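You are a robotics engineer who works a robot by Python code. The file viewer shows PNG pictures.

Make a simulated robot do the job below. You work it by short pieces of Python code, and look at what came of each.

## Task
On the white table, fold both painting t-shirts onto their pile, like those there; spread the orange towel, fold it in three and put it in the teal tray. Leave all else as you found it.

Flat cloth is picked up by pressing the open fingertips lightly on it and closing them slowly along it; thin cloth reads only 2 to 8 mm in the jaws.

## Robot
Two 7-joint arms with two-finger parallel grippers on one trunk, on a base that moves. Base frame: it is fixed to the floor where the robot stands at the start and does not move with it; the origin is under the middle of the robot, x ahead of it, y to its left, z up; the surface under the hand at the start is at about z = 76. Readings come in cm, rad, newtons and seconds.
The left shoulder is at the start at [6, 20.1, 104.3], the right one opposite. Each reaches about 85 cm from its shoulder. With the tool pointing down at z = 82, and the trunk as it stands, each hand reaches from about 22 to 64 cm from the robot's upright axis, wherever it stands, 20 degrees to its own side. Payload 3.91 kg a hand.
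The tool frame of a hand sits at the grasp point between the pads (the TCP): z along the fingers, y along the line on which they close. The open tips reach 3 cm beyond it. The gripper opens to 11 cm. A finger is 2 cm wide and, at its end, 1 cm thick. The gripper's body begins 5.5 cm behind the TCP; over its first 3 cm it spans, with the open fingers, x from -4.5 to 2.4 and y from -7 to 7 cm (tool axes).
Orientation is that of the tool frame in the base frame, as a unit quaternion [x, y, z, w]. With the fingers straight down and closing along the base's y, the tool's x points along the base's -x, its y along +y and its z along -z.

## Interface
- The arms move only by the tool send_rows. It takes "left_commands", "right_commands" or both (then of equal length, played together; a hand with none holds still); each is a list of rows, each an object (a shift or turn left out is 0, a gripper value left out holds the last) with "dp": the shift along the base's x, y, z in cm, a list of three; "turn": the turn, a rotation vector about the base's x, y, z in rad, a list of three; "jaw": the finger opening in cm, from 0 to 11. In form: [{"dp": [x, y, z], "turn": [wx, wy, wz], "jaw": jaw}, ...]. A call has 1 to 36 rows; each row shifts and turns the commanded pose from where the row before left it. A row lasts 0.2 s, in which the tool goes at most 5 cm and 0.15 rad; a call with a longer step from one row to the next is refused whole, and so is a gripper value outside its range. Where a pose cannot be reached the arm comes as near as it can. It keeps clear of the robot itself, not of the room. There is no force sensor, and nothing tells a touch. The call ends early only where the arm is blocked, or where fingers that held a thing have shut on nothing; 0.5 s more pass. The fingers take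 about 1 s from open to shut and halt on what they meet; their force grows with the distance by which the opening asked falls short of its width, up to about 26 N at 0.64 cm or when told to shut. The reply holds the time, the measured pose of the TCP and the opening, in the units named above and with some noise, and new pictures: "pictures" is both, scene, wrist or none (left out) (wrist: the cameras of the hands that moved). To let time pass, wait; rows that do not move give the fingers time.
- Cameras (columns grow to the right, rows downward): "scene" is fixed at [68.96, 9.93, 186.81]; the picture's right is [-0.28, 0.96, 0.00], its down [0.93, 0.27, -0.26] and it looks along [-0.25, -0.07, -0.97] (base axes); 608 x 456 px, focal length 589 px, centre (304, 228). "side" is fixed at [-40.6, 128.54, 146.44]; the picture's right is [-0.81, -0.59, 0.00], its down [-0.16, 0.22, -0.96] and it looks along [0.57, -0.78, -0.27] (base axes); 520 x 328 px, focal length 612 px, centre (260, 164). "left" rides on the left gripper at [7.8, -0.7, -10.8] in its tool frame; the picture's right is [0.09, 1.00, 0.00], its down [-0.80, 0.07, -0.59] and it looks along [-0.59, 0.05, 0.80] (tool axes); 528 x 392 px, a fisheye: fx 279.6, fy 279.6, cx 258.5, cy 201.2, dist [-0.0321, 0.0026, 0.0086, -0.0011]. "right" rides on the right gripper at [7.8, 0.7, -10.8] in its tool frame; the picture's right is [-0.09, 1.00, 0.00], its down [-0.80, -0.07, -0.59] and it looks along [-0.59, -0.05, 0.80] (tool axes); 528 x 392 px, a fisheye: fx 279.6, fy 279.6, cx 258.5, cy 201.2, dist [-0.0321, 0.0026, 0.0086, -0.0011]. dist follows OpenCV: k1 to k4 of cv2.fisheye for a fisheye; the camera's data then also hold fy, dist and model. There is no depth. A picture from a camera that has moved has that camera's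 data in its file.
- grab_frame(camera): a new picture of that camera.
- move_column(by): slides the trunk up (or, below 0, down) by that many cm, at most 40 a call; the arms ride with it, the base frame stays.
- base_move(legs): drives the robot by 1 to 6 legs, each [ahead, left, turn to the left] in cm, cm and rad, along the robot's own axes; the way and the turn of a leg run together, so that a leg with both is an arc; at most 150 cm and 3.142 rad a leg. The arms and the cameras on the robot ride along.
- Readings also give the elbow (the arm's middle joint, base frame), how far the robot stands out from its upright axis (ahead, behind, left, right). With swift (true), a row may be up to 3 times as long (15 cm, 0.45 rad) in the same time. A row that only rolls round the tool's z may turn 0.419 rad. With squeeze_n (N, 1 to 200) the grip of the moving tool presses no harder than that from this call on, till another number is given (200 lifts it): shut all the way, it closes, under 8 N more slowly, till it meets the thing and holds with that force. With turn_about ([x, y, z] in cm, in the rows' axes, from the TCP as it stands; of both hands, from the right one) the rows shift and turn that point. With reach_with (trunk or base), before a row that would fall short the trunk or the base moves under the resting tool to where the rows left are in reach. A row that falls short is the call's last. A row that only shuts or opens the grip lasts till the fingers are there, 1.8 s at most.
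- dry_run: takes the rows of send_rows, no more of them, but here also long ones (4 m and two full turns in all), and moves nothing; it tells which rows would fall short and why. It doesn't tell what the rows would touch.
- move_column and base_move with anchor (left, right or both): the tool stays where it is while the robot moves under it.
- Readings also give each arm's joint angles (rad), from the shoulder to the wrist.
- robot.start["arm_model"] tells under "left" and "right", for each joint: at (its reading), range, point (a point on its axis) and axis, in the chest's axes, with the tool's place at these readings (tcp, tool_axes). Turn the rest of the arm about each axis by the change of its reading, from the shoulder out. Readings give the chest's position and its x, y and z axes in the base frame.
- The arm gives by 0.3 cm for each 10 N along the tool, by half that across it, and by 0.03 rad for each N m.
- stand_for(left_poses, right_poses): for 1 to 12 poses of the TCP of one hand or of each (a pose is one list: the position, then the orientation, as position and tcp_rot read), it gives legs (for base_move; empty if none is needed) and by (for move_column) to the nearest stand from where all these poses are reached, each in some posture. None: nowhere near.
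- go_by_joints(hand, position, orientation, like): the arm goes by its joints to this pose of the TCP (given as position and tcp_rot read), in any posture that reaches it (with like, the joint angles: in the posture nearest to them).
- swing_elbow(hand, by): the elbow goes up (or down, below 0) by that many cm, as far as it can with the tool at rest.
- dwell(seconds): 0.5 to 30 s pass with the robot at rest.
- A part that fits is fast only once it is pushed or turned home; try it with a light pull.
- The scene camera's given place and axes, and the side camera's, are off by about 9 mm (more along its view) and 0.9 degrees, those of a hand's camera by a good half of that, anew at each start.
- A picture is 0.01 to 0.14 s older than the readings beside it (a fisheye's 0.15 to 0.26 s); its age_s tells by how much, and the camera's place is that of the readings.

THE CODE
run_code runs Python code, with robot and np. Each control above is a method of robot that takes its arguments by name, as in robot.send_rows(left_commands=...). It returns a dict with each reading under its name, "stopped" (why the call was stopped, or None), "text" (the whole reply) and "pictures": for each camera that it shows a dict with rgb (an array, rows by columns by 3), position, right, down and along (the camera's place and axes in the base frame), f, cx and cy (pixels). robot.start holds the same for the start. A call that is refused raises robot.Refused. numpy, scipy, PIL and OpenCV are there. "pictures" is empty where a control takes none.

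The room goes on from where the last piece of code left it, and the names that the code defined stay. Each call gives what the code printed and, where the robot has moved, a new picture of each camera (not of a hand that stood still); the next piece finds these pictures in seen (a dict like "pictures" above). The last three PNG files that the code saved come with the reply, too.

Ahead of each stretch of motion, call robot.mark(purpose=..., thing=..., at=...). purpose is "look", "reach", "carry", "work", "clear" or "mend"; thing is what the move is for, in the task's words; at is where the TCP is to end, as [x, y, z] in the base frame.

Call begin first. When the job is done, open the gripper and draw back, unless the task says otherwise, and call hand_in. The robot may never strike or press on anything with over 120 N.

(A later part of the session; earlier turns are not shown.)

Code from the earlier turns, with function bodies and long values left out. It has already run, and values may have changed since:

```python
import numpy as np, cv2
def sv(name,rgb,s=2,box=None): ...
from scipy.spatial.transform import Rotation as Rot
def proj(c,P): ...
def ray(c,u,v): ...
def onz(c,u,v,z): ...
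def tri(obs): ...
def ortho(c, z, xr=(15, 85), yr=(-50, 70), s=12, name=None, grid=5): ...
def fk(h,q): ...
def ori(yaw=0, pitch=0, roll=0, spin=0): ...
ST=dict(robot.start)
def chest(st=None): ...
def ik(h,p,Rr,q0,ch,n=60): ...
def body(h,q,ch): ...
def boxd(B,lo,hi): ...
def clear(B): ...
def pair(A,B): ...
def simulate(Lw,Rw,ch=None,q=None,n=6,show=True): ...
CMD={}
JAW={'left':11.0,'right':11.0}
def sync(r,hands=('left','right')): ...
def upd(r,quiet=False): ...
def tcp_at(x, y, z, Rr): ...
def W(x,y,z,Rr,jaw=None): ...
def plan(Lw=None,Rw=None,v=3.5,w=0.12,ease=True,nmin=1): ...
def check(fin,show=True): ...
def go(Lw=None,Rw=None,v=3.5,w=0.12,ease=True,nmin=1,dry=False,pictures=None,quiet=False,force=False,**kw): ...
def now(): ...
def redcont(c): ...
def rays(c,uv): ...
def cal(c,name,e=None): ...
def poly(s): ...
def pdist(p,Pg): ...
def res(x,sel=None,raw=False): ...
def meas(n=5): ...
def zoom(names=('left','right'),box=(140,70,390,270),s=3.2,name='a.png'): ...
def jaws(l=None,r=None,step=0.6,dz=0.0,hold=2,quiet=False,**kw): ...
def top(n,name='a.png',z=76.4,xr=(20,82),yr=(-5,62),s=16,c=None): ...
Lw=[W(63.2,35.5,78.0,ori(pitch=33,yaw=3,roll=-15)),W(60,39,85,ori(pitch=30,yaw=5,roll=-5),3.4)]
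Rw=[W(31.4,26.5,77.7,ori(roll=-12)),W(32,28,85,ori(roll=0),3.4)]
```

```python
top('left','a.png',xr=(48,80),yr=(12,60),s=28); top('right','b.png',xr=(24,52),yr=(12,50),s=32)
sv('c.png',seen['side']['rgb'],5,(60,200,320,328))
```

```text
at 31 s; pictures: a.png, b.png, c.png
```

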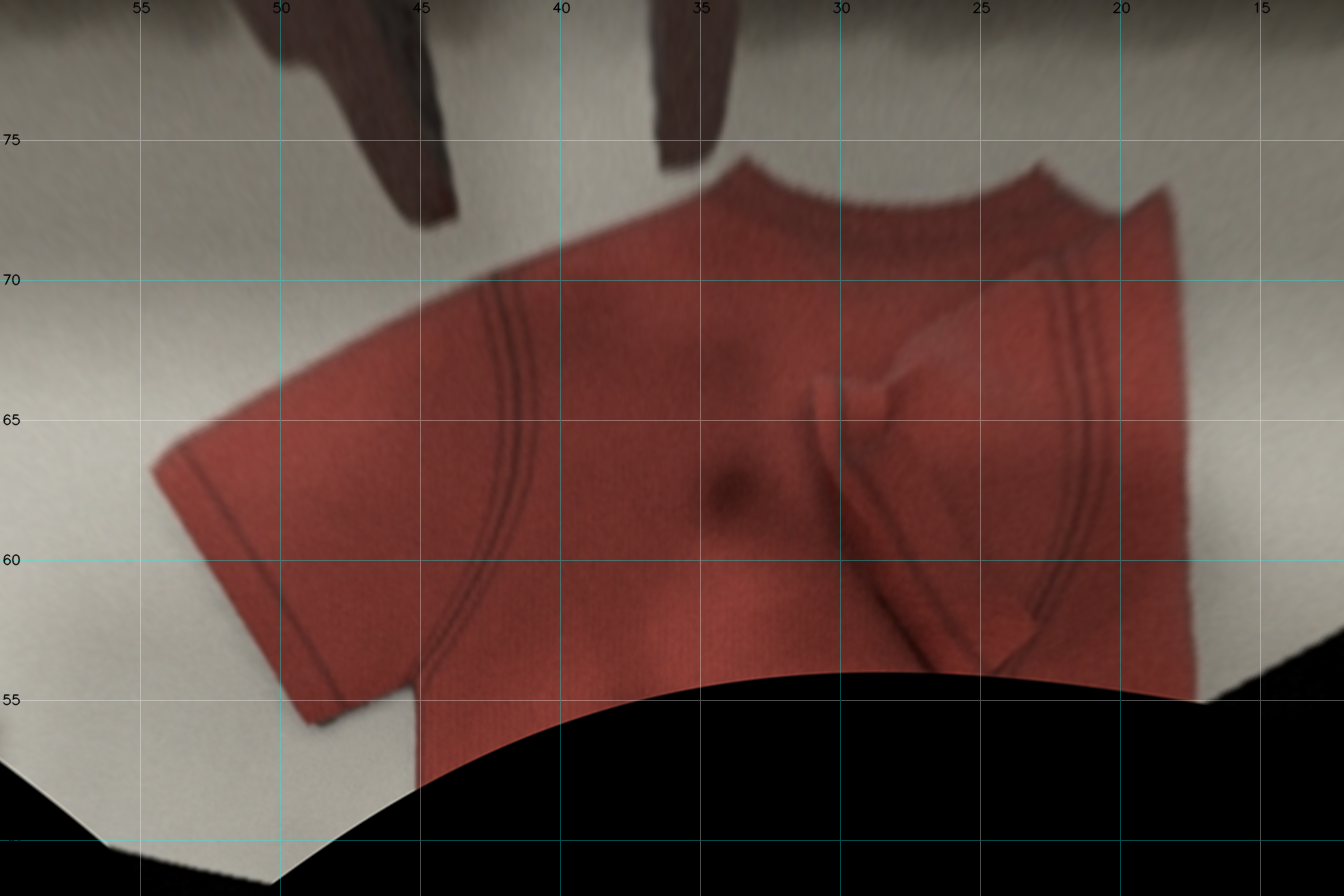

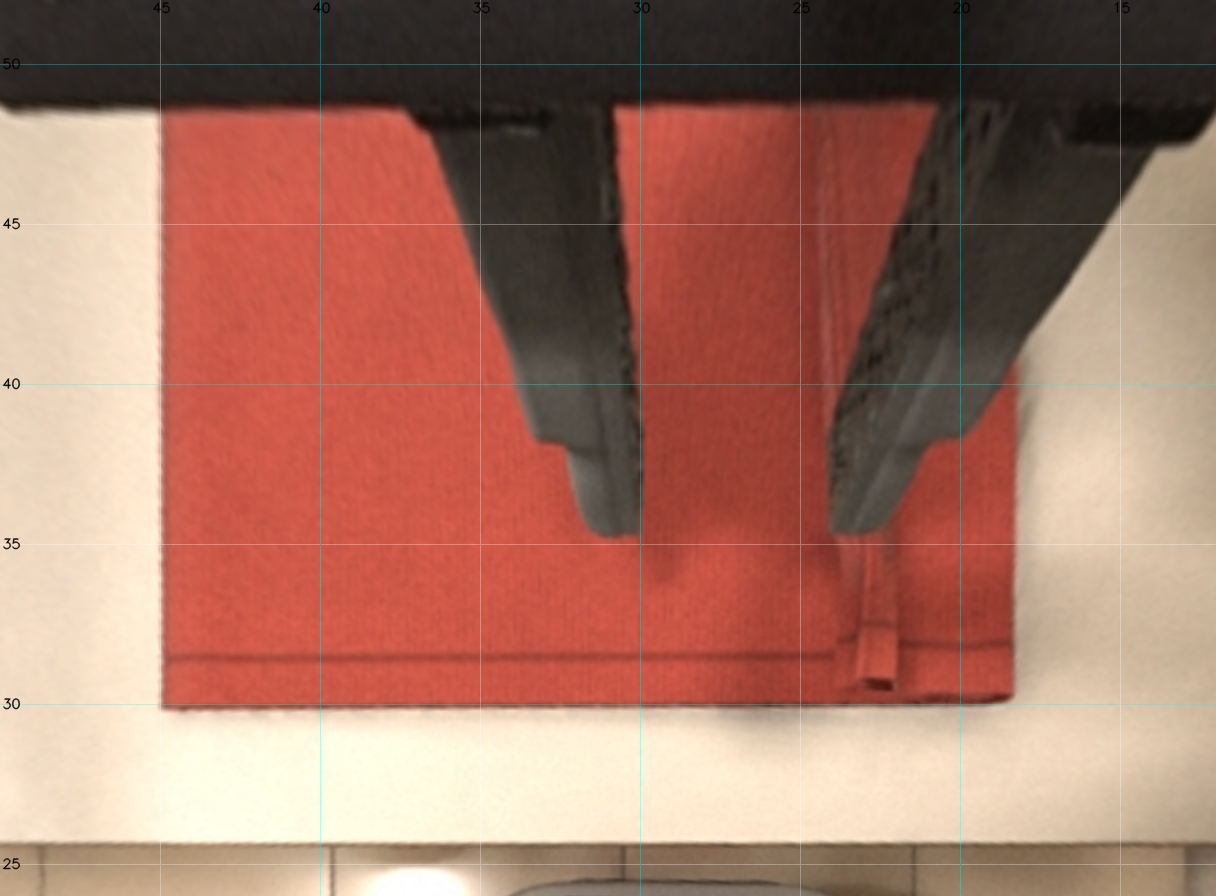

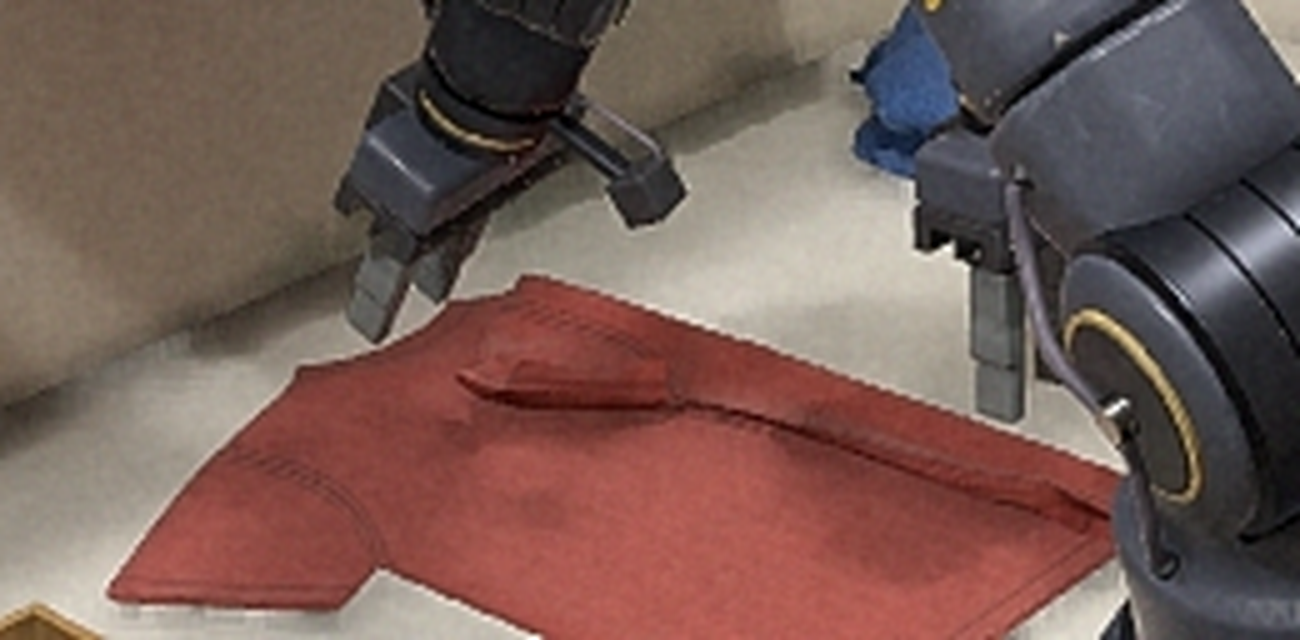

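```python
oR=ori(pitch=33,yaw=3)
Lw=[W(45,48,90,ori(pitch=15),3.1),W(33,46,86,ori()),W(31.2,43,80,ori()),W(31.2,42.95,78.5,ori())]
Rw=[W(38,22,88,ori(pitch=8),3.1),W(52,30,88,ori(pitch=25)),W(61.5,48,82,oR),W(63.0,51.8,78.5,oR)]
go(Lw,Rw,dry=True)
```

```text
rows 19 {'l_ikerr': 0.0, 'lshelf': 5.7, 'r_ikerr': 0.0, 'rshelf': 6.4, 'rtable': 8.5, 'pair': -0.8}
dry: every row is in reach
at 31 s; pictures: scene, side
```

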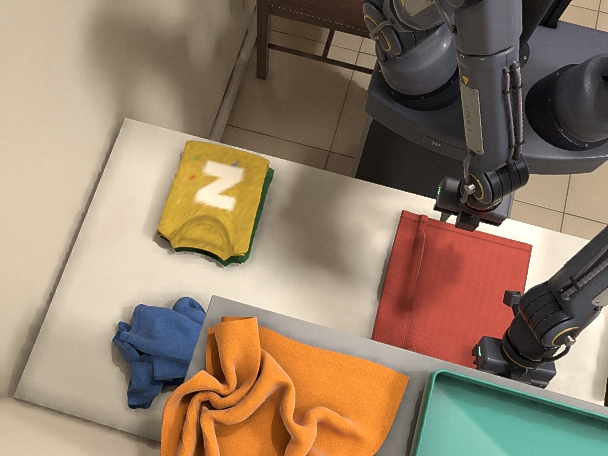

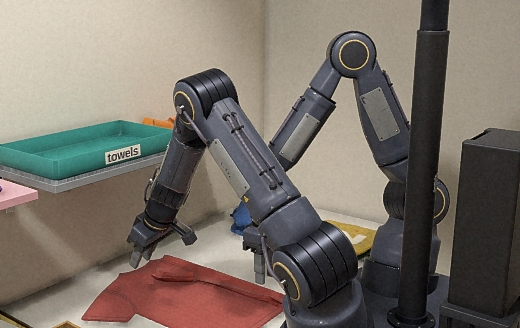

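```python
def detail(Lw,Rw,**k):
    rows,fin=plan(Lw,Rw,**k); ch=chest(); q={h:np.array(ST[h+'_joint angles']) for h in ('left','right')}
    for i in range(len(next(iter(fin.values()))[0])):
        Bs={}
        for h in q:
            if h in fin: q[h],e=ik(h,fin[h][0][i],fin[h][1][i],q[h],ch)
            Bs[h]=body(h,q[h],ch)
        A,B=Bs['left'],Bs['right']; d=np.linalg.norm(A[:,None,:3]-B[None,:,:3],axis=2)-A[:,None,3]-B[None,:,3]
        a,b=np.unravel_index(d.argmin(),d.shape)
        print(i,round(d.min(),1),a,b,A[7,:3].round(),B[7,:3].round(),q['left'].round(2),q['right'].round(2))
detail(Lw,Rw)
```

```text
0 8.9 28 26 [ 29.  51. 129.] [ 19.  15. 135.] [-0.31  0.78 -0.15  1.71 -0.96  0.35  1.11] [-0.88  0.66 -0.31  2.13 -0.19  0.58  0.76]
1 9.9 28 26 [ 27.  53. 131.] [ 19.  14. 135.] [-0.25  0.69 -0.09  1.78 -0.92  0.4   1.01] [-0.86  0.62 -0.34  2.15 -0.22  0.58  0.74]
2 11.9 28 26 [ 25.  56. 132.] [ 18.  12. 136.] [-0.17  0.59 -0.02  1.85 -0.86  0.47  0.89] [-0.85  0.58 -0.37  2.16 -0.25  0.58  0.71]
3 12.7 21 26 [ 23.  58. 133.] [ 18.  12. 136.] [-0.11  0.51  0.02  1.91 -0.81  0.53  0.79] [-0.83  0.55 -0.39  2.14 -0.27  0.58  0.69]
4 12.1 21 26 [ 21.  59. 133.] [ 18.  11. 136.] [-0.07  0.44  0.06  1.97 -0.77  0.58  0.72] [-0.81  0.55 -0.4   2.11 -0.29  0.58  0.67]
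5 11.3 21 26 [ 20.  59. 134.] [ 19.  12. 135.] [-0.06  0.39  0.08  2.03 -0.73  0.62  0.68] [-0.8   0.57 -0.41  2.08 -0.3   0.57  0.66]
6 10.2 20 26 [ 18.  60. 134.] [ 19.  13. 135.] [-0.06  0.36  0.09  2.1  -0.7   0.65  0.68] [-0.81  0.61 -0.43  2.03 -0.32  0.52  0.68]
7 8.2 20 27 [ 18.  60. 135.] [ 21.  15. 134.] [-0.07  0.34  0.09  2.18 -0.69  0.66  0.71] [-0.82  0.68 -0.44  1.95 -0.34  0.49  0.71]
8 7.9 20 27 [ 18.  60. 135.] [ 22.  17. 133.] [-0.09  0.34  0.1   2.25 -0.68  0.65  0.74] [-0.84  0.76 -0.45  1.84 -0.34  0.47  0.74]
9 7.8 20 28 [ 19.  59. 134.] [ 23.  19. 132.] [-0.1   0.36  0.1   2.28 -0.66  0.65  0.76] [-0.86  0.84 -0.47  1.74 -0.35  0.45  0.78]
10 6.2 20 28 [ 20.  59. 134.] [ 23.  21. 131.] [-0.11  0.4   0.1   2.29 -0.67  0.64  0.79] [-0.88  0.91 -0.48  1.66 -0.35  0.45  0.81]
11 5.3 20 28 [ 21.  58. 134.] [ 24.  23. 129.] [-0.13  0.43  0.08  2.31 -0.71  0.6   0.85] [-0.88  0.98 -0.47  1.55 -0.34  0.47  0.82]
12 5.2 20 28 [ 22.  58. 133.] [ 25.  25. 127.] [-0.16  0.47  0.06  2.32 -0.74  0.56  0.91] [-0.89  1.07 -0.46  1.44 -0.33  0.49  0.85]
13 4.8 16 13 [ 23.  57. 133.] [ 26.  27. 125.] [-0.19  0.51  0.04  2.33 -0.78  0.52  0.96] [-0.89  1.16 -0.45  1.32 -0.32  0.52  0.87]
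14 3.6 16 12 [ 24.  56. 133.] [ 26.  29. 123.] [-0.22  0.55  0.01  2.33 -0.82  0.48  1.02] [-0.89  1.26 -0.45  1.18 -0.31  0.55  0.9 ]
15 2.1 14 11 [ 25.  55. 132.] [ 27.  31. 120.] [-0.25  0.59 -0.02  2.34 -0.86  0.45  1.07] [-0.89  1.36 -0.45  1.04 -0.31  0.59  0.92]
16 0.6 14 11 [ 26.  54. 132.] [ 28.  32. 116.] [-0.26  0.62 -0.05  2.33 -0.89  0.41  1.1 ] [-0.88  1.47 -0.44  0.88 -0.3   0.64  0.93]
17 -0.2 14 10 [ 26.  53. 131.] [ 29.  33. 113.] [-0.28  0.65 -0.07  2.33 -0.92  0.38  1.13] [-0.85  1.56 -0.43  0.73 -0.29  0.7   0.93]
18 -0.8 14 10 [ 27.  53. 131.] [ 29.  33. 111.] [-0.29  0.67 -0.09  2.33 -0.94  0.36  1.14] [-0.84  1.62 -0.43  0.64 -0.29  0.73  0.93]
at 31 s; pictures: none, as the robot has not moved
```

```python
for yw,pl in ((15,0),(20,0),(15,10),(15,-10),(10,15)):
    oR=ori(pitch=33,yaw=yw); ol=ori(pitch=pl)
    Lw=[W(45,48,90,ori(pitch=15),3.1),W(33,46,86,ol),W(31.2,43,80,ol),W(31.2,42.95,76.2,ol)]
    Rw=[W(38,22,88,ori(pitch=8),3.1),W(52,30,88,ori(pitch=25,yaw=yw)),W(61.5,48,82,oR),W(63.0,51.8,76.2,oR)]
    print(yw,pl,end=' '); check(plan(Lw,Rw)[1])
```

```text
15 0 rows 19 {'l_ikerr': 0.0, 'lshelf': 5.7, 'ltable': 7.7, 'r_ikerr': 0.0, 'rshelf': 6.0, 'rtable': 6.2, 'pair': 1.2}
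20 0 rows 19 {'l_ikerr': 0.0, 'lshelf': 5.7, 'ltable': 7.7, 'r_ikerr': 0.0, 'rshelf': 5.8, 'rtable': 6.2, 'pair': 2.3}
15 10 rows 19 {'l_ikerr': 0.0, 'lshelf': 5.7, 'ltable': 7.7, 'r_ikerr': 0.0, 'rshelf': 6.0, 'rtable': 6.2, 'pair': 2.9}
15 -10 rows 19 {'l_ikerr': 0.0, 'lshelf': 5.7, 'ltable': 7.7, 'r_ikerr': 0.0, 'rshelf': 6.0, 'rtable': 6.2, 'pair': -0.5}
10 15 rows 19 {'l_ikerr': 0.0, 'lshelf': 5.7, 'ltable': 7.5, 'r_ikerr': 0.0, 'rshelf': 6.1, 'rtable': 6.2, 'pair': 3.4}
at 31 s; pictures: none, as the robot has not moved
```

```python
oR=ori(pitch=33,yaw=13); ol=ori(pitch=13)
Lw=[W(45,48,90,ori(pitch=15),3.1),W(33,46,86,ol),W(30.7,43,80,ol),W(30.7,42.95,78,ol)]
Rw=[W(38,22,88,ori(pitch=8),3.1),W(52,30,88,ori(pitch=25,yaw=13)),W(61.5,48,82,oR),W(63.0,51.6,78,oR)]
print(robot.dry_run(**{h+'_commands':x for h,x in plan(Lw,Rw)[0].items()})['text'])
robot.mark(purpose='reach',thing='red painting t-shirt: left sleeve and hem corner',at=list(Rw[-1][0]))
go(Lw,Rw); now()
```

```text
every row is in reach
rows 19 {'l_ikerr': 0.0, 'lshelf': 5.7, 'ltable': 9.4, 'r_ikerr': 0.0, 'rshelf': 6.2, 'rtable': 8.0, 'pair': 4.0}
t 35.8 stopped: None base [-0.21, 29.65, -0.008] chest z 104.33
  left [31.07 42.92 81.15] err [ 0.07 -0.03  0.  ] ang 0.007 jaw 3.27 elb [26.8, 51.3, 131.2] q [-0.351, 0.698, -0.108, 2.482, -2.049, 0.367, 2.306]
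  right [62.17 51.39 81.02] err [-0.06 -0.03 -0.04] ang 0.006 jaw 3.08 elb [29.5, 31.9, 113.3] q [-0.81, 1.553, -0.367, 0.771, -0.312, 0.583, 0.749]
{'left': {'shelf': np.float64(28.5), 'table': np.float64(9.5), 'wall': np.float64(77.4)}, 'right': {'shelf': np.float64(8.0), 'table': np.float64(8.1), 'wall': np.float64(46.2)}} pair 3.8
at 36 s; pictures: scene, right, left, side
```

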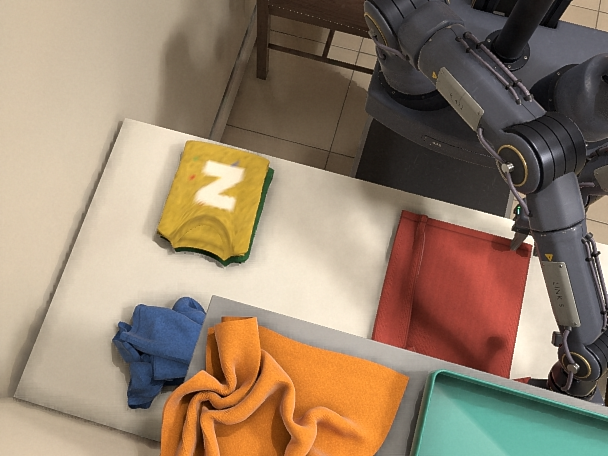

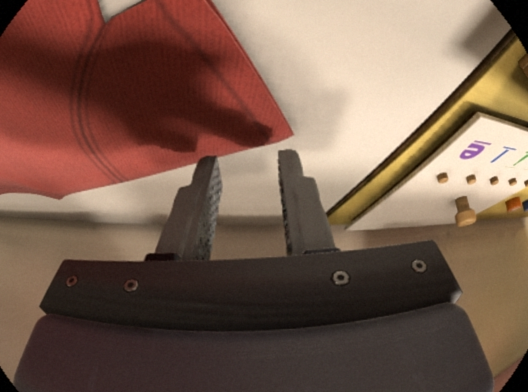

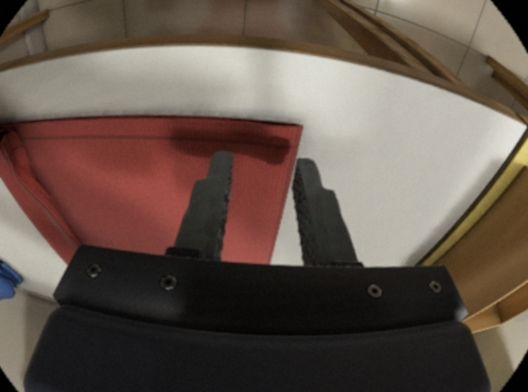

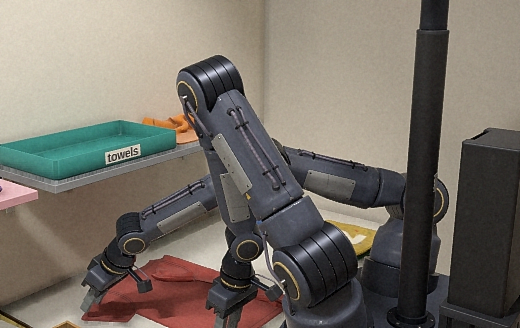

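```python
def tipproj(h,c):
    p=np.array(ST[h+'_position']); M=Rot.from_quat(ST[h+'_tcp_rot']).as_matrix(); o=ST[h+'_opening']/2
    return [proj(c,p+M@np.array([1,s*o,3])).round(1) for s in (-1,1)]
for h in ('left','right'): print(h,tipproj(h,seen[h]),tipproj(h,cal(seen[h],h)))
for z in (76.2,76.4):
  print(onz(cal(seen['left'],'left'),303,125,z),onz(seen['left'],303,125,z),onz(cal(seen['right'],'right'),294,135,z),onz(seen['right'],294,135,z))
zoom(box=(180,100,340,200),s=5)
```

```text
left [array([229.9, 149. ]), array([289.1, 153.8])] [array([238., 151.]), array([296.6, 156. ])]
right [array([229.3, 153.2]), array([285.2, 148.8])] [array([222.5, 152.3]), array([279.8, 147.5])]
[29.81187929 44.88424998 76.2       ] [29.91876161 45.33477723 76.2       ] [63.81209772 54.3784603  76.2       ] [63.72711948 54.05202212 76.2       ]
[29.68313753 44.84158164 76.4       ] [29.78967683 45.28963096 76.4       ] [63.53111278 54.2781927  76.4       ] [63.44081106 53.9520841  76.4       ]
at 36 s; pictures: a.png
```

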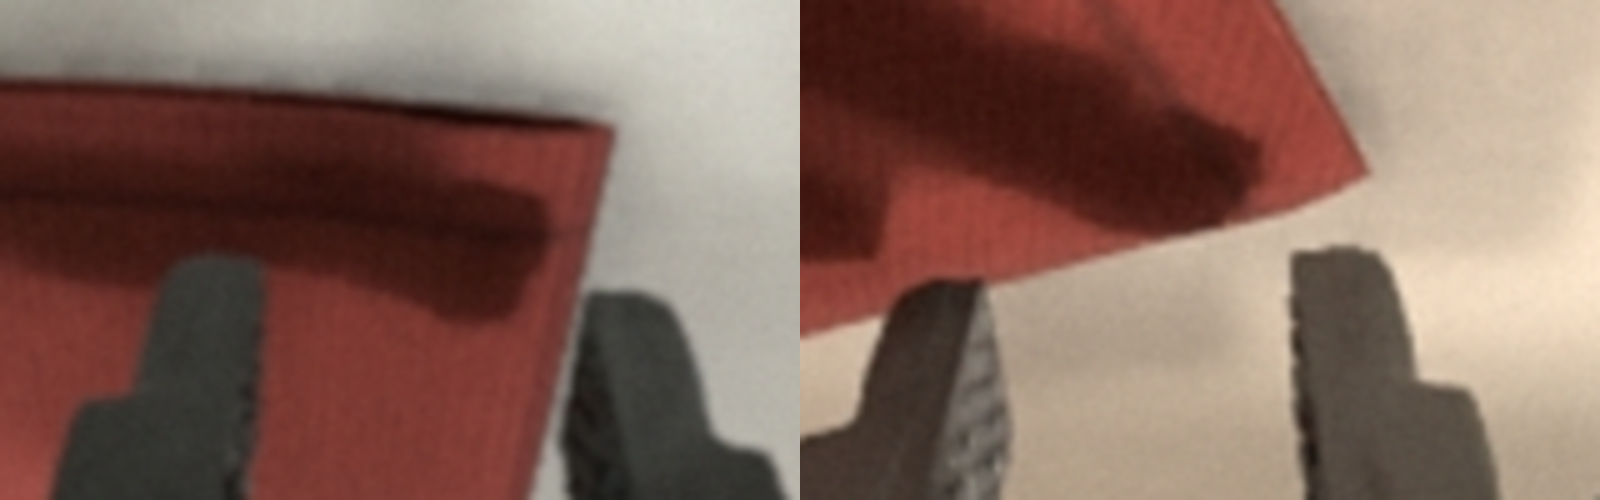

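```python
def pinch(shift,step=0.55,to=0.0,dz=0.0,hold=2,quiet=False,**kw):
    # shift: hand -> total TCP shift while the jaws close
    n=max(2,int(np.ceil(max(abs(JAW[h]-to) for h in shift)/step))); a={}
    for h,s in shift.items():
        s=np.array(s,float)+[0,0,dz]
        rows=[{'jaw':float(j),'dp':[0,0,0]} for j in np.linspace(JAW[h],to,n+1)[1:]]+[{'dp':[0,0,0]} for _ in range(hold)]
        for i in range(n): rows[i+1]['dp']=(s/n).tolist()
        a[h+'_commands']=rows; CMD[h]=(CMD[h][0]+s,CMD[h][1]); JAW[h]=to
    r=robot.send_rows(**a,**kw); upd(r,quiet)
    if r['stopped']: print(r['text']); sync(r,list(shift))
    return r
robot.mark(purpose='work',thing='red painting t-shirt: pinch left sleeve and hem corner',at=list(tcp_at(63.3,51.9,76.15,oR)))
go([W(30.6,42.75,76.15,ol)],[W(63.3,51.9,76.15,oR)],v=0.9,quiet=True)
pinch({'left':[0,-1.3,0],'right':[0.3,-1.3,0]})
```

```text
t 39.4 stopped: None base [-0.21, 29.65, -0.008] chest z 104.34
  left [30.93 41.51 79.38] err [0.03 0.06 0.08] ang 0.008 jaw 0.38 elb [29.5, 50.7, 129.0] q [-0.304, 0.798, -0.019, 2.457, -2.114, 0.452, 2.409]
  right [62.73 50.42 79.26] err [-0.1  -0.    0.05] ang 0.005 jaw 0.32 elb [30.1, 31.6, 112.3] q [-0.784, 1.578, -0.37, 0.775, -0.316, 0.543, 0.742]
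at 39 s; pictures: scene, right, left, side
```

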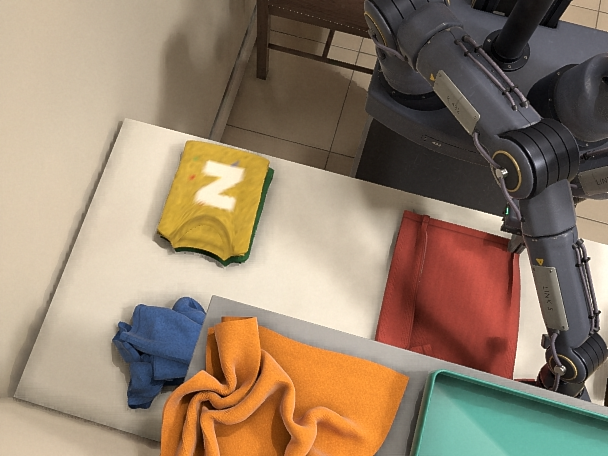

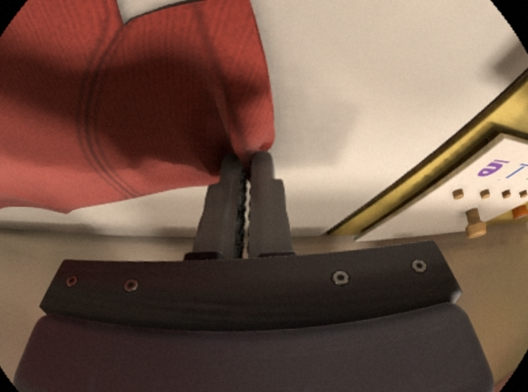

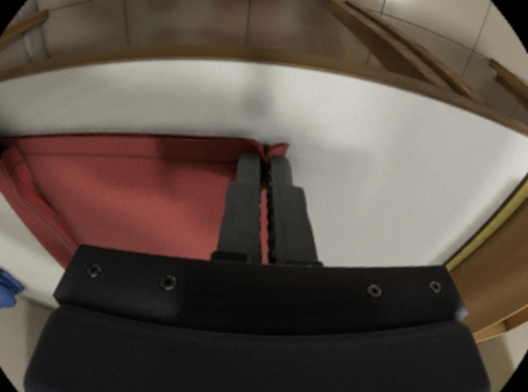

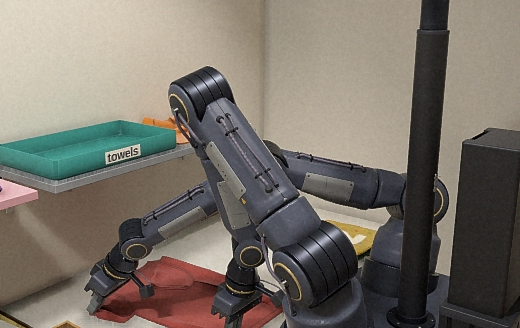

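```python
Rw=[W(63.6,48.2,80.8,ori(pitch=35,yaw=11)),W(63.6,38,87.0,ori(pitch=38,yaw=5,roll=8)),W(63.6,28,83.5,ori(pitch=35,yaw=-3,roll=22)),W(63.6,24.2,78.9,ori(pitch=30,yaw=-6,roll=32))]
Lw=[W(30.6,40.8,78.6,ori(pitch=13)),W(30.6,37.7,81.2,ori(pitch=12,roll=4)),W(30.6,34.6,79.9,ori(pitch=10,roll=16)),W(30.6,33.4,77.8,ori(pitch=8,roll=27))]
detail(Lw,Rw,v=2.2); go(Lw,Rw,v=2.2,dry=True)
```

```text
0 3.6 13 9 [ 29.  50. 129.] [ 30.  31. 113.] [-0.33  0.78 -0.04  2.46 -2.08  0.43  2.37] [-0.78  1.56 -0.37  0.78 -0.31  0.55  0.74]
1 3.7 13 10 [ 28.  50. 130.] [ 30.  31. 115.] [-0.37  0.75 -0.06  2.46 -2.    0.4   2.32] [-0.8   1.51 -0.38  0.84 -0.32  0.53  0.76]
2 3.8 13 10 [ 27.  50. 131.] [ 29.  31. 116.] [-0.43  0.71 -0.09  2.46 -1.91  0.37  2.25] [-0.82  1.46 -0.4   0.91 -0.32  0.51  0.77]
3 4.2 13 10 [ 26.  49. 132.] [ 29.  30. 118.] [-0.49  0.69 -0.12  2.45 -1.79  0.35  2.16] [-0.82  1.4  -0.41  0.99 -0.32  0.47  0.78]
4 4.8 13 10 [ 25.  48. 133.] [ 29.  29. 120.] [-0.55  0.68 -0.14  2.44 -1.65  0.34  2.05] [-0.82  1.33 -0.42  1.07 -0.32  0.43  0.79]
5 5.6 13 10 [ 24.  48. 133.] [ 28.  28. 122.] [-0.58  0.67 -0.14  2.43 -1.51  0.36  1.94] [-0.81  1.27 -0.43  1.15 -0.32  0.39  0.79]
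6 6.5 13 10 [ 24.  48. 133.] [ 28.  26. 123.] [-0.59  0.66 -0.11  2.41 -1.4   0.39  1.86] [-0.8   1.21 -0.43  1.23 -0.32  0.35  0.78]
7 7.4 13 10 [ 24.  48. 133.] [ 28.  25. 125.] [-0.6   0.66 -0.08  2.39 -1.33  0.42  1.82] [-0.79  1.16 -0.44  1.3  -0.32  0.3   0.78]
8 8.1 13 11 [ 24.  47. 133.] [ 28.  24. 125.] [-0.61  0.67 -0.06  2.37 -1.28  0.45  1.79] [-0.76  1.12 -0.44  1.36 -0.31  0.25  0.78]
9 8.8 13 11 [ 24.  46. 133.] [ 29.  22. 126.] [-0.62  0.7  -0.03  2.34 -1.22  0.51  1.76] [-0.71  1.08 -0.41  1.41 -0.31  0.2   0.76]
10 9.6 13 11 [ 25.  45. 132.] [ 29.  20. 126.] [-0.64  0.74 -0.    2.3  -1.17  0.57  1.74] [-0.65  1.04 -0.38  1.46 -0.3   0.15  0.75]
11 10.5 13 11 [ 25.  44. 132.] [ 30.  18. 126.] [-0.66  0.78  0.01  2.27 -1.12  0.62  1.73] [-0.57  1.02 -0.33  1.5  -0.3   0.1   0.72]
12 11.3 14 12 [ 26.  43. 131.] [ 31.  15. 126.] [-0.68  0.82  0.03  2.23 -1.09  0.67  1.72] [-0.49  1.   -0.28  1.53 -0.31  0.05  0.7 ]
13 11.9 14 12 [ 26.  42. 131.] [ 32.  13. 126.] [-0.69  0.86  0.04  2.19 -1.05  0.72  1.71] [-0.4   0.99 -0.22  1.56 -0.32  0.01  0.69]
14 12.7 16 12 [ 27.  40. 130.] [ 33.  10. 125.] [-0.71  0.91  0.05  2.13 -1.01  0.78  1.69] [-0.27  0.98 -0.12  1.57 -0.35 -0.01  0.65]
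15 12.9 20 28 [ 27.  38. 128.] [ 34.   6. 123.] [-0.73  0.98  0.06  2.08 -0.98  0.85  1.68] [-0.12  1.    0.01  1.56 -0.39 -0.02  0.62]
16 12.9 14 3 [ 28.  37. 127.] [ 35.   3. 121.] [-0.75  1.03  0.06  2.03 -0.95  0.9   1.67] [-0.    1.02  0.11  1.55 -0.42 -0.02  0.59]
17 12.9 14 3 [ 28.  36. 127.] [ 35.   2. 120.] [-0.75  1.06  0.06  2.   -0.94  0.92  1.66] [ 0.05  1.04  0.16  1.55 -0.44 -0.02  0.57]
rows 18 {'l_ikerr': 0.0, 'ltable': 6.4, 'r_ikerr': 0.0, 'rshelf': 3.8, 'rtable': 5.8, 'pair': 3.6}
dry: every row is in reach
at 39 s; pictures: scene, side
```

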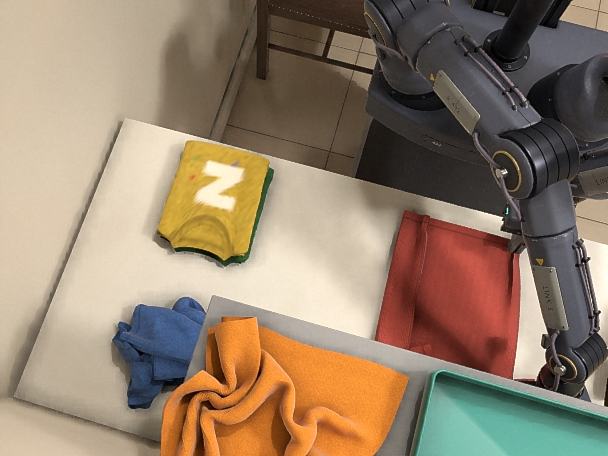

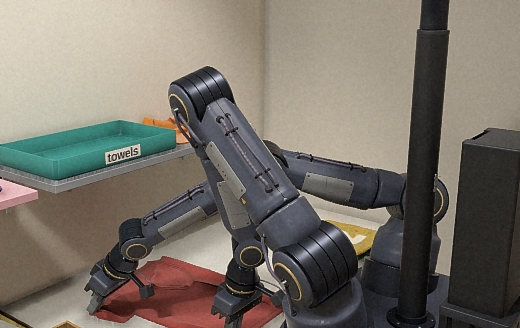

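```python
robot.mark(purpose='work',thing='red painting t-shirt: fold the left side in',at=list(Rw[-1][0]))
go(Lw,Rw,v=2.2); now()
def pic(n): return robot.grab_frame(camera=n)['pictures'][n]
top('scene','a.png',xr=(22,60),yr=(5,55),s=24,c=pic('scene'));
```

```text
rows 18 {'l_ikerr': 0.0, 'ltable': 6.4, 'r_ikerr': 0.0, 'rshelf': 3.8, 'rtable': 5.8, 'pair': 3.6}
t 44.2 stopped: None base [-0.21, 29.65, -0.008] chest z 104.32
  left [31.   31.94 80.47] err [-0.   -0.06 -0.08] ang 0.004 jaw 0.38 elb [27.5, 36.0, 126.9] q [-0.764, 1.058, 0.054, 2.011, -0.941, 0.911, 1.67]
  right [62.78 22.62 81.55] err [-0.02 -0.01  0.02] ang 0.008 jaw 0.3 elb [34.9, 1.8, 120.0] q [0.052, 1.037, 0.157, 1.553, -0.424, -0.021, 0.546]
{'left': {'shelf': np.float64(27.1), 'table': np.float64(6.3), 'wall': np.float64(60.2)}, 'right': {'shelf': np.float64(8.5), 'table': np.float64(5.9), 'wall': np.float64(38.3)}} pair 12.9
at 44 s; pictures: scene, right, left, side, a.png
```

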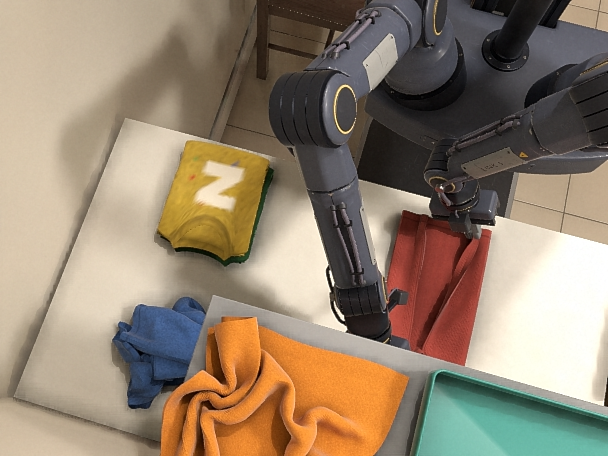

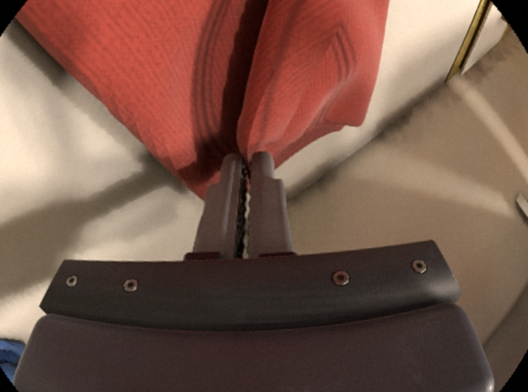

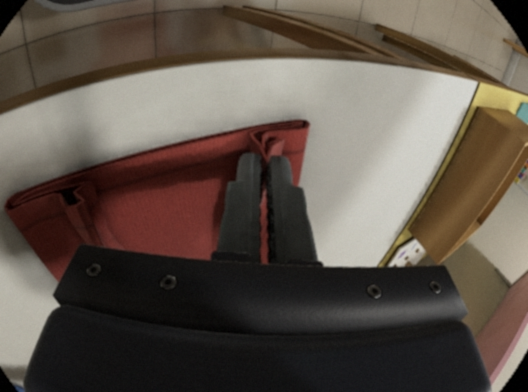

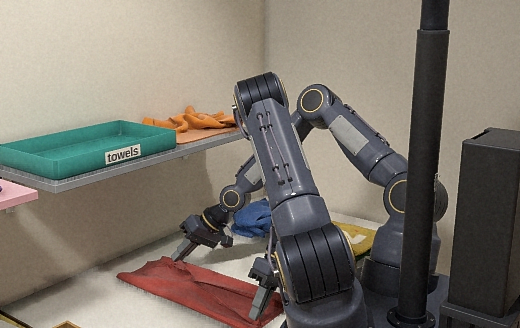

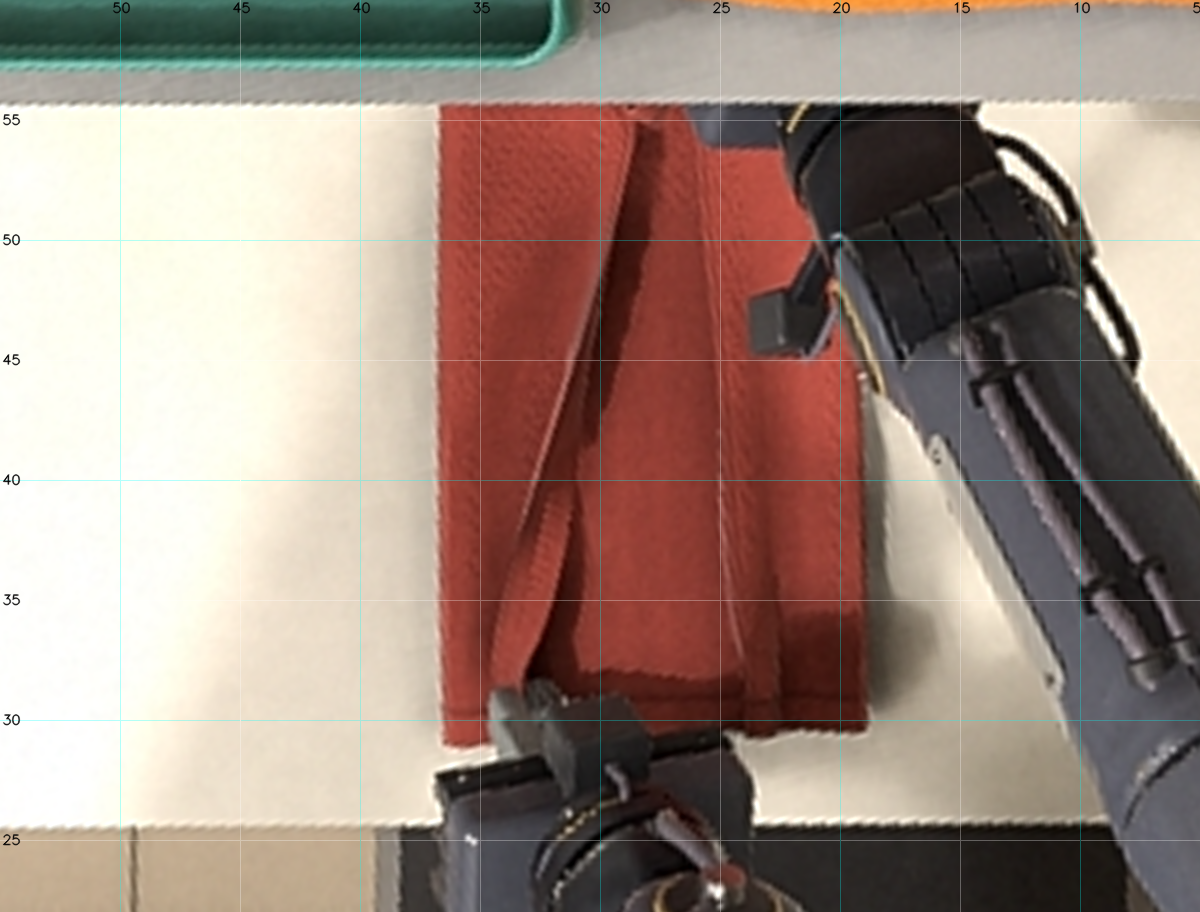

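```python
robot.mark(purpose='clear',thing='red painting t-shirt: let go of the left side',at=list(tcp_at(58,17,85,ori(pitch=30))))
jaws(2.4,2.6,step=0.9,hold=1,quiet=True)
Rw=[W(63.0,20.5,78.2,ori(pitch=30,yaw=-6,roll=18)),W(62,17,78.6,ori(pitch=30,yaw=-4,roll=10)),W(55,15,86,ori(pitch=22,yaw=10),3.2)]
Lw=[W(30.6,30.5,77.4,ori(pitch=8,roll=14)),W(30.8,28.0,77.6,ori(pitch=8,roll=6)),W(32,30,85,ori(pitch=4,yaw=-15),3.2)]
go(Lw,Rw,v=[1.4,1.6,3],quiet=True)
mid={'right':pic('right')}
Lw=[W(31.5,35.2,83,ori(yaw=-90))]
Rw=[W(31.5,20.5,83,ori(yaw=90))]
robot.mark(purpose='reach',thing='red painting t-shirt: hem corners',at=list(Rw[-1][0]))
go(Lw,Rw); now()
top('right','a.png',xr=(48,80),yr=(10,45),s=28,c=mid['right'],z=76.8);
```

```text
rows 14 {'l_ikerr': 0.0, 'r_ikerr': 0.0, 'rshelf': 7.2, 'pair': 4.0}
t 61.7 stopped: None base [-0.21, 29.65, -0.008] chest z 104.28
  left [31.59 35.14 85.97] err [ 0.09 -0.06 -0.03] ang 0.006 jaw 3.13 elb [28.8, 57.1, 128.5] q [-0.049, 0.721, 0.546, 2.22, -1.035, 0.787, -0.11]
  right [31.49 20.48 86.06] err [-0.01 -0.02  0.06] ang 0.007 jaw 3.02 elb [24.2, 4.0, 132.2] q [-0.251, 0.597, 0.201, 2.258, -0.812, 0.611, -0.415]
{'left': {'shelf': np.float64(23.4), 'table': np.float64(14.5), 'wall': np.float64(72.3)}, 'right': {'shelf': np.float64(23.4), 'table': np.float64(14.6), 'wall': np.float64(40.7)}} pair 5.0
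at 62 s; pictures: scene, right, left, side, a.png
```

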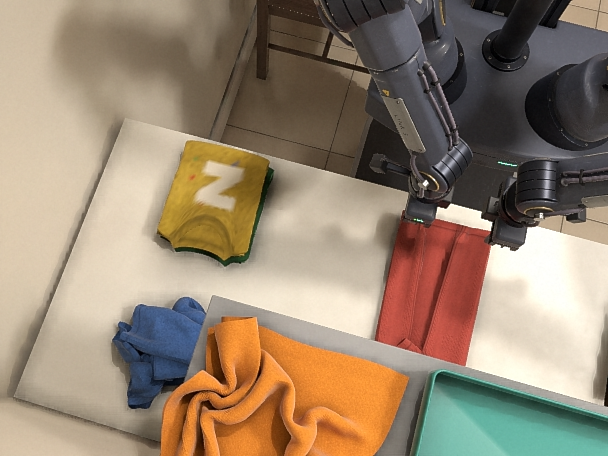

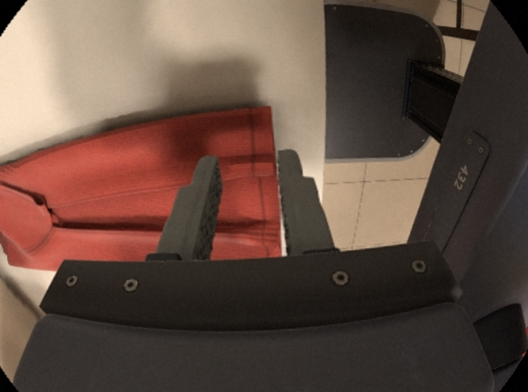

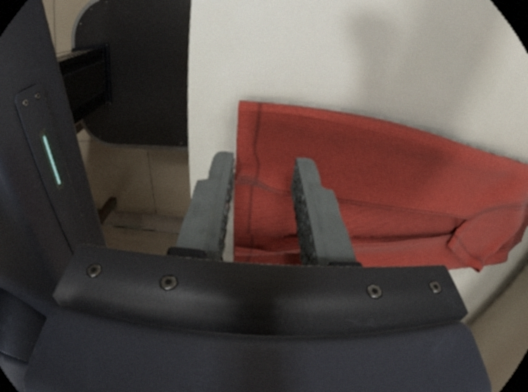

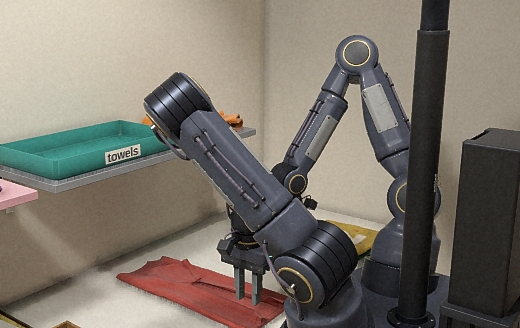

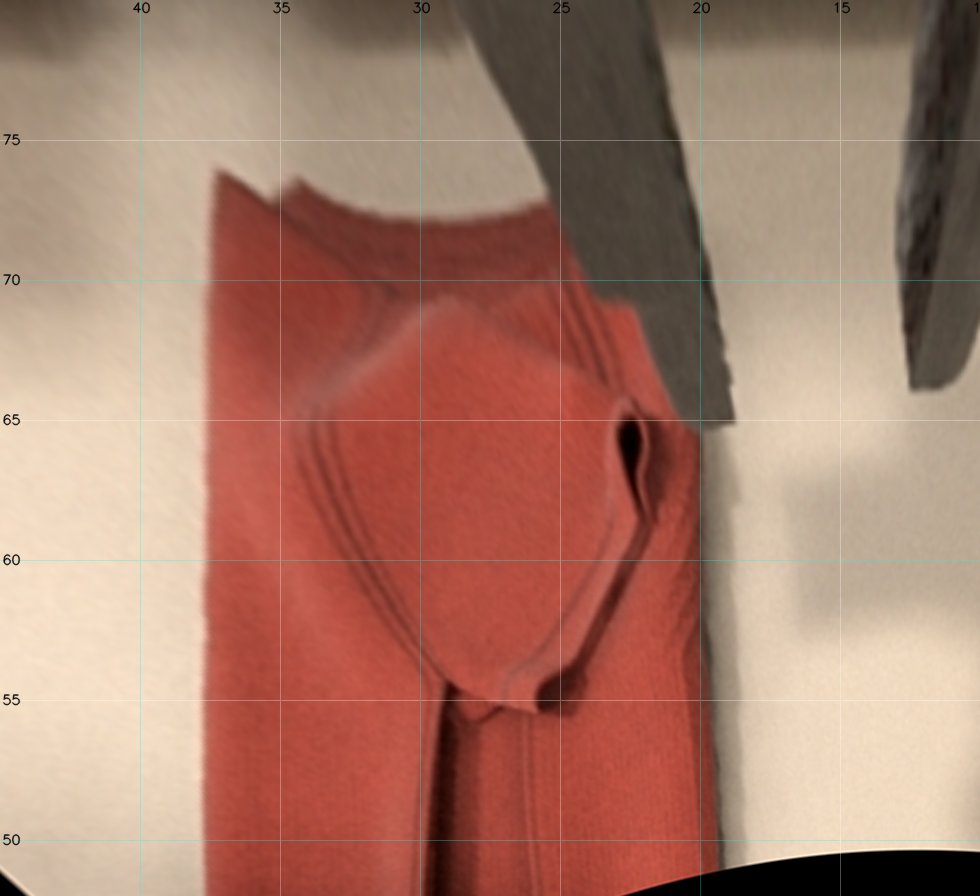

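```python
cl,cr=cal(seen['left'],'left'),cal(seen['right'],'right')
print(onz(cl,239,101,76.6),onz(cl,236,240,76.4),onz(cr,271,107,76.6))
print('led',tri([(cl,51,160),(cal(seen['scene'],'scene'),508,163)]))
top('scene','a.png',xr=(10,60),yr=(5,55),s=20,z=76.6);
```

```text
[29.49188556 37.20542452 76.6       ] [29.94304228 22.87527566 76.4       ] [30.13317406 19.06716939 76.6       ]
led (array([17.52, 35.35, 83.63]), [array([2.2, 0.4]), array([ 0.7, -0.6])])
at 62 s; pictures: a.png
```

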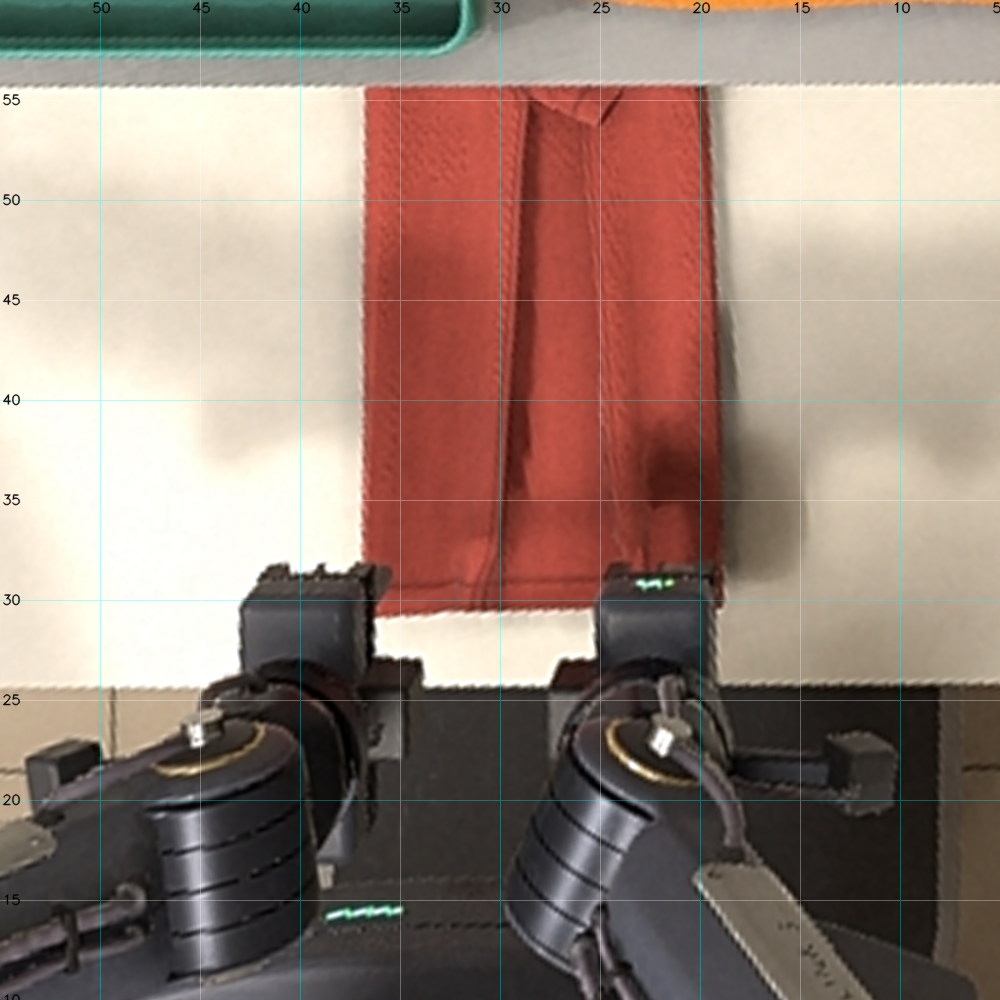

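```python
oLs,oRs=ori(yaw=-90),ori(yaw=90)
robot.mark(purpose='work',thing='red painting t-shirt: pinch the hem corners',at=list(tcp_at(32,20.7,76.3,oRs)))
go([W(31.5,35.4,78,oLs),W(31.5,35.4,76.3,oLs)],[W(32,20.7,78,oRs),W(32,20.7,76.3,oRs)],v=[2.5,0.9])
pinch({'left':[0.6,0,0],'right':[0.6,0,0]})
```

```text
rows 6 {'l_ikerr': 0.0, 'ltable': 7.8, 'r_ikerr': 0.0, 'rtable': 7.8, 'pair': 5.1}
t 64.0 stopped: None base [-0.21, 29.65, -0.008] chest z 104.33
  left [31.52 35.32 79.43] err [ 0.02 -0.08  0.13] ang 0.006 jaw 3.13 elb [32.9, 54.2, 124.8] q [-0.094, 0.906, 0.384, 2.215, -1.311, 0.653, 0.094]
  right [31.98 20.78 79.47] err [-0.02  0.08  0.17] ang 0.007 jaw 3.0 elb [29.2, 8.9, 128.8] q [-0.337, 0.82, 0.014, 2.232, -1.031, 0.394, -0.227]
t 71.8 stopped: None base [-0.21, 29.65, -0.008] chest z 104.33
  left [32.09 35.29 79.46] err [-0.01 -0.11  0.16] ang 0.007 jaw 0.76 elb [33.0, 54.5, 124.7] q [-0.08, 0.906, 0.387, 2.199, -1.295, 0.654, 0.061]
  right [32.54 20.74 79.47] err [-0.06  0.04  0.17] ang 0.004 jaw 0.54 elb [29.4, 8.59, 128.6] q [-0.321, 0.824, 0.026, 2.213, -1.016, 0.414, -0.25]
at 72 s; pictures: scene, right, left, side
```

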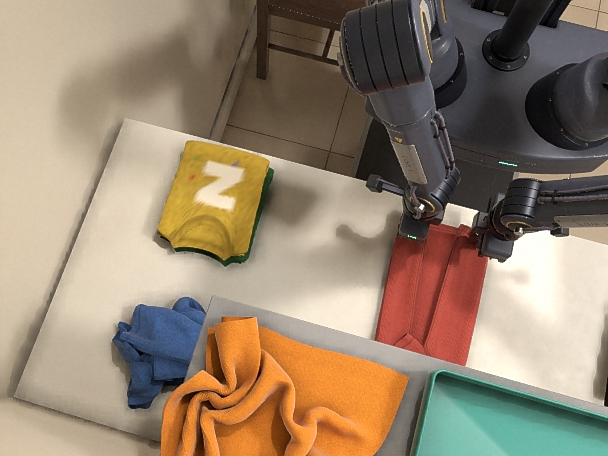

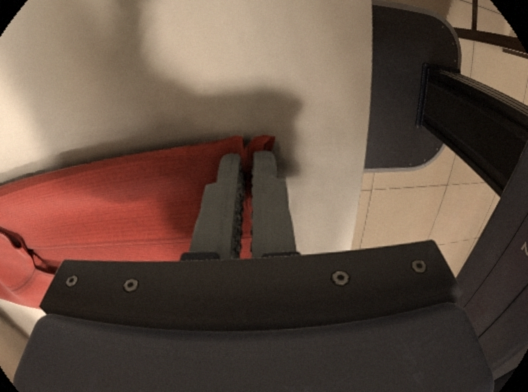

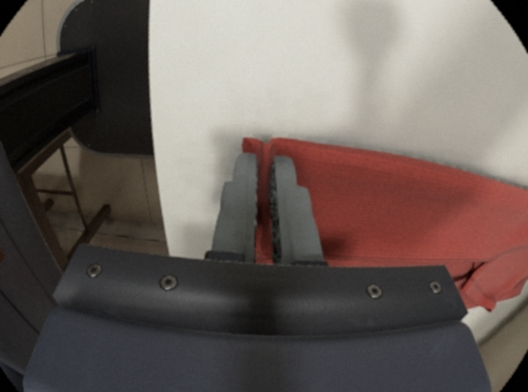

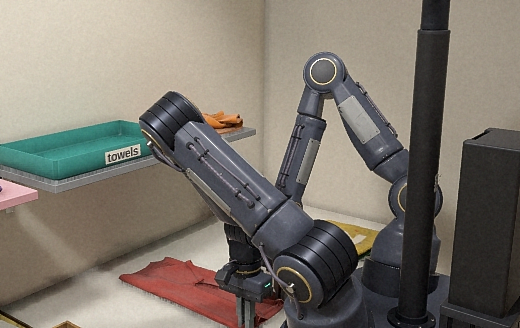

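```python
def H2(x,z,yl,yr,pitch=0,jaw=None,yaw=0):
    return W(x,yl,z,ori(spin=-90,pitch=pitch,yaw=yaw),jaw),W(x,yr,z,ori(spin=90,pitch=pitch,yaw=yaw),jaw)
def path2(pts,yl,yr):
    a=[H2(p[0],p[1],yl,yr,*p[2:]) for p in pts]
    return [x[0] for x in a],[x[1] for x in a]
Lw,Rw=path2([(30.5,80),(27.5,88),(26.5,95)],35.5,20.6)
robot.mark(purpose='work',thing='red painting t-shirt: fold the hem up to the collar',at=list(tcp_at(52,20.6,79,oRs)))
go(Lw,Rw,v=2.5); now()
top('scene','a.png',xr=(10,60),yr=(5,55),s=20,z=76.6,c=pic('scene'));
```

```text
rows 10 {'l_ikerr': 0.0, 'ltable': 8.6, 'r_ikerr': 0.0, 'rtable': 8.6, 'pair': 5.2}
t 74.2 stopped: None base [-0.21, 29.65, -0.008] chest z 104.32
  left [26.52 35.39 97.97] err [ 0.02 -0.11 -0.03] ang 0.008 jaw 0.73 elb [17.2, 60.7, 134.4] q [0.017, 0.321, 0.85, 2.244, -0.557, 1.03, -0.342]
  right [26.43 20.6  98.08] err [-0.07  0.    0.08] ang 0.004 jaw 0.51 elb [11.5, -0.5, 136.2] q [-0.274, 0.178, 0.415, 2.278, -0.414, 0.976, -0.613]
{'left': {'shelf': np.float64(25.5), 'table': np.float64(23.1), 'wall': np.float64(72.5)}, 'right': {'shelf': np.float64(25.6), 'table': np.float64(23.0), 'wall': np.float64(36.1)}} pair 5.2
at 74 s; pictures: scene, right, left, side, a.png
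```

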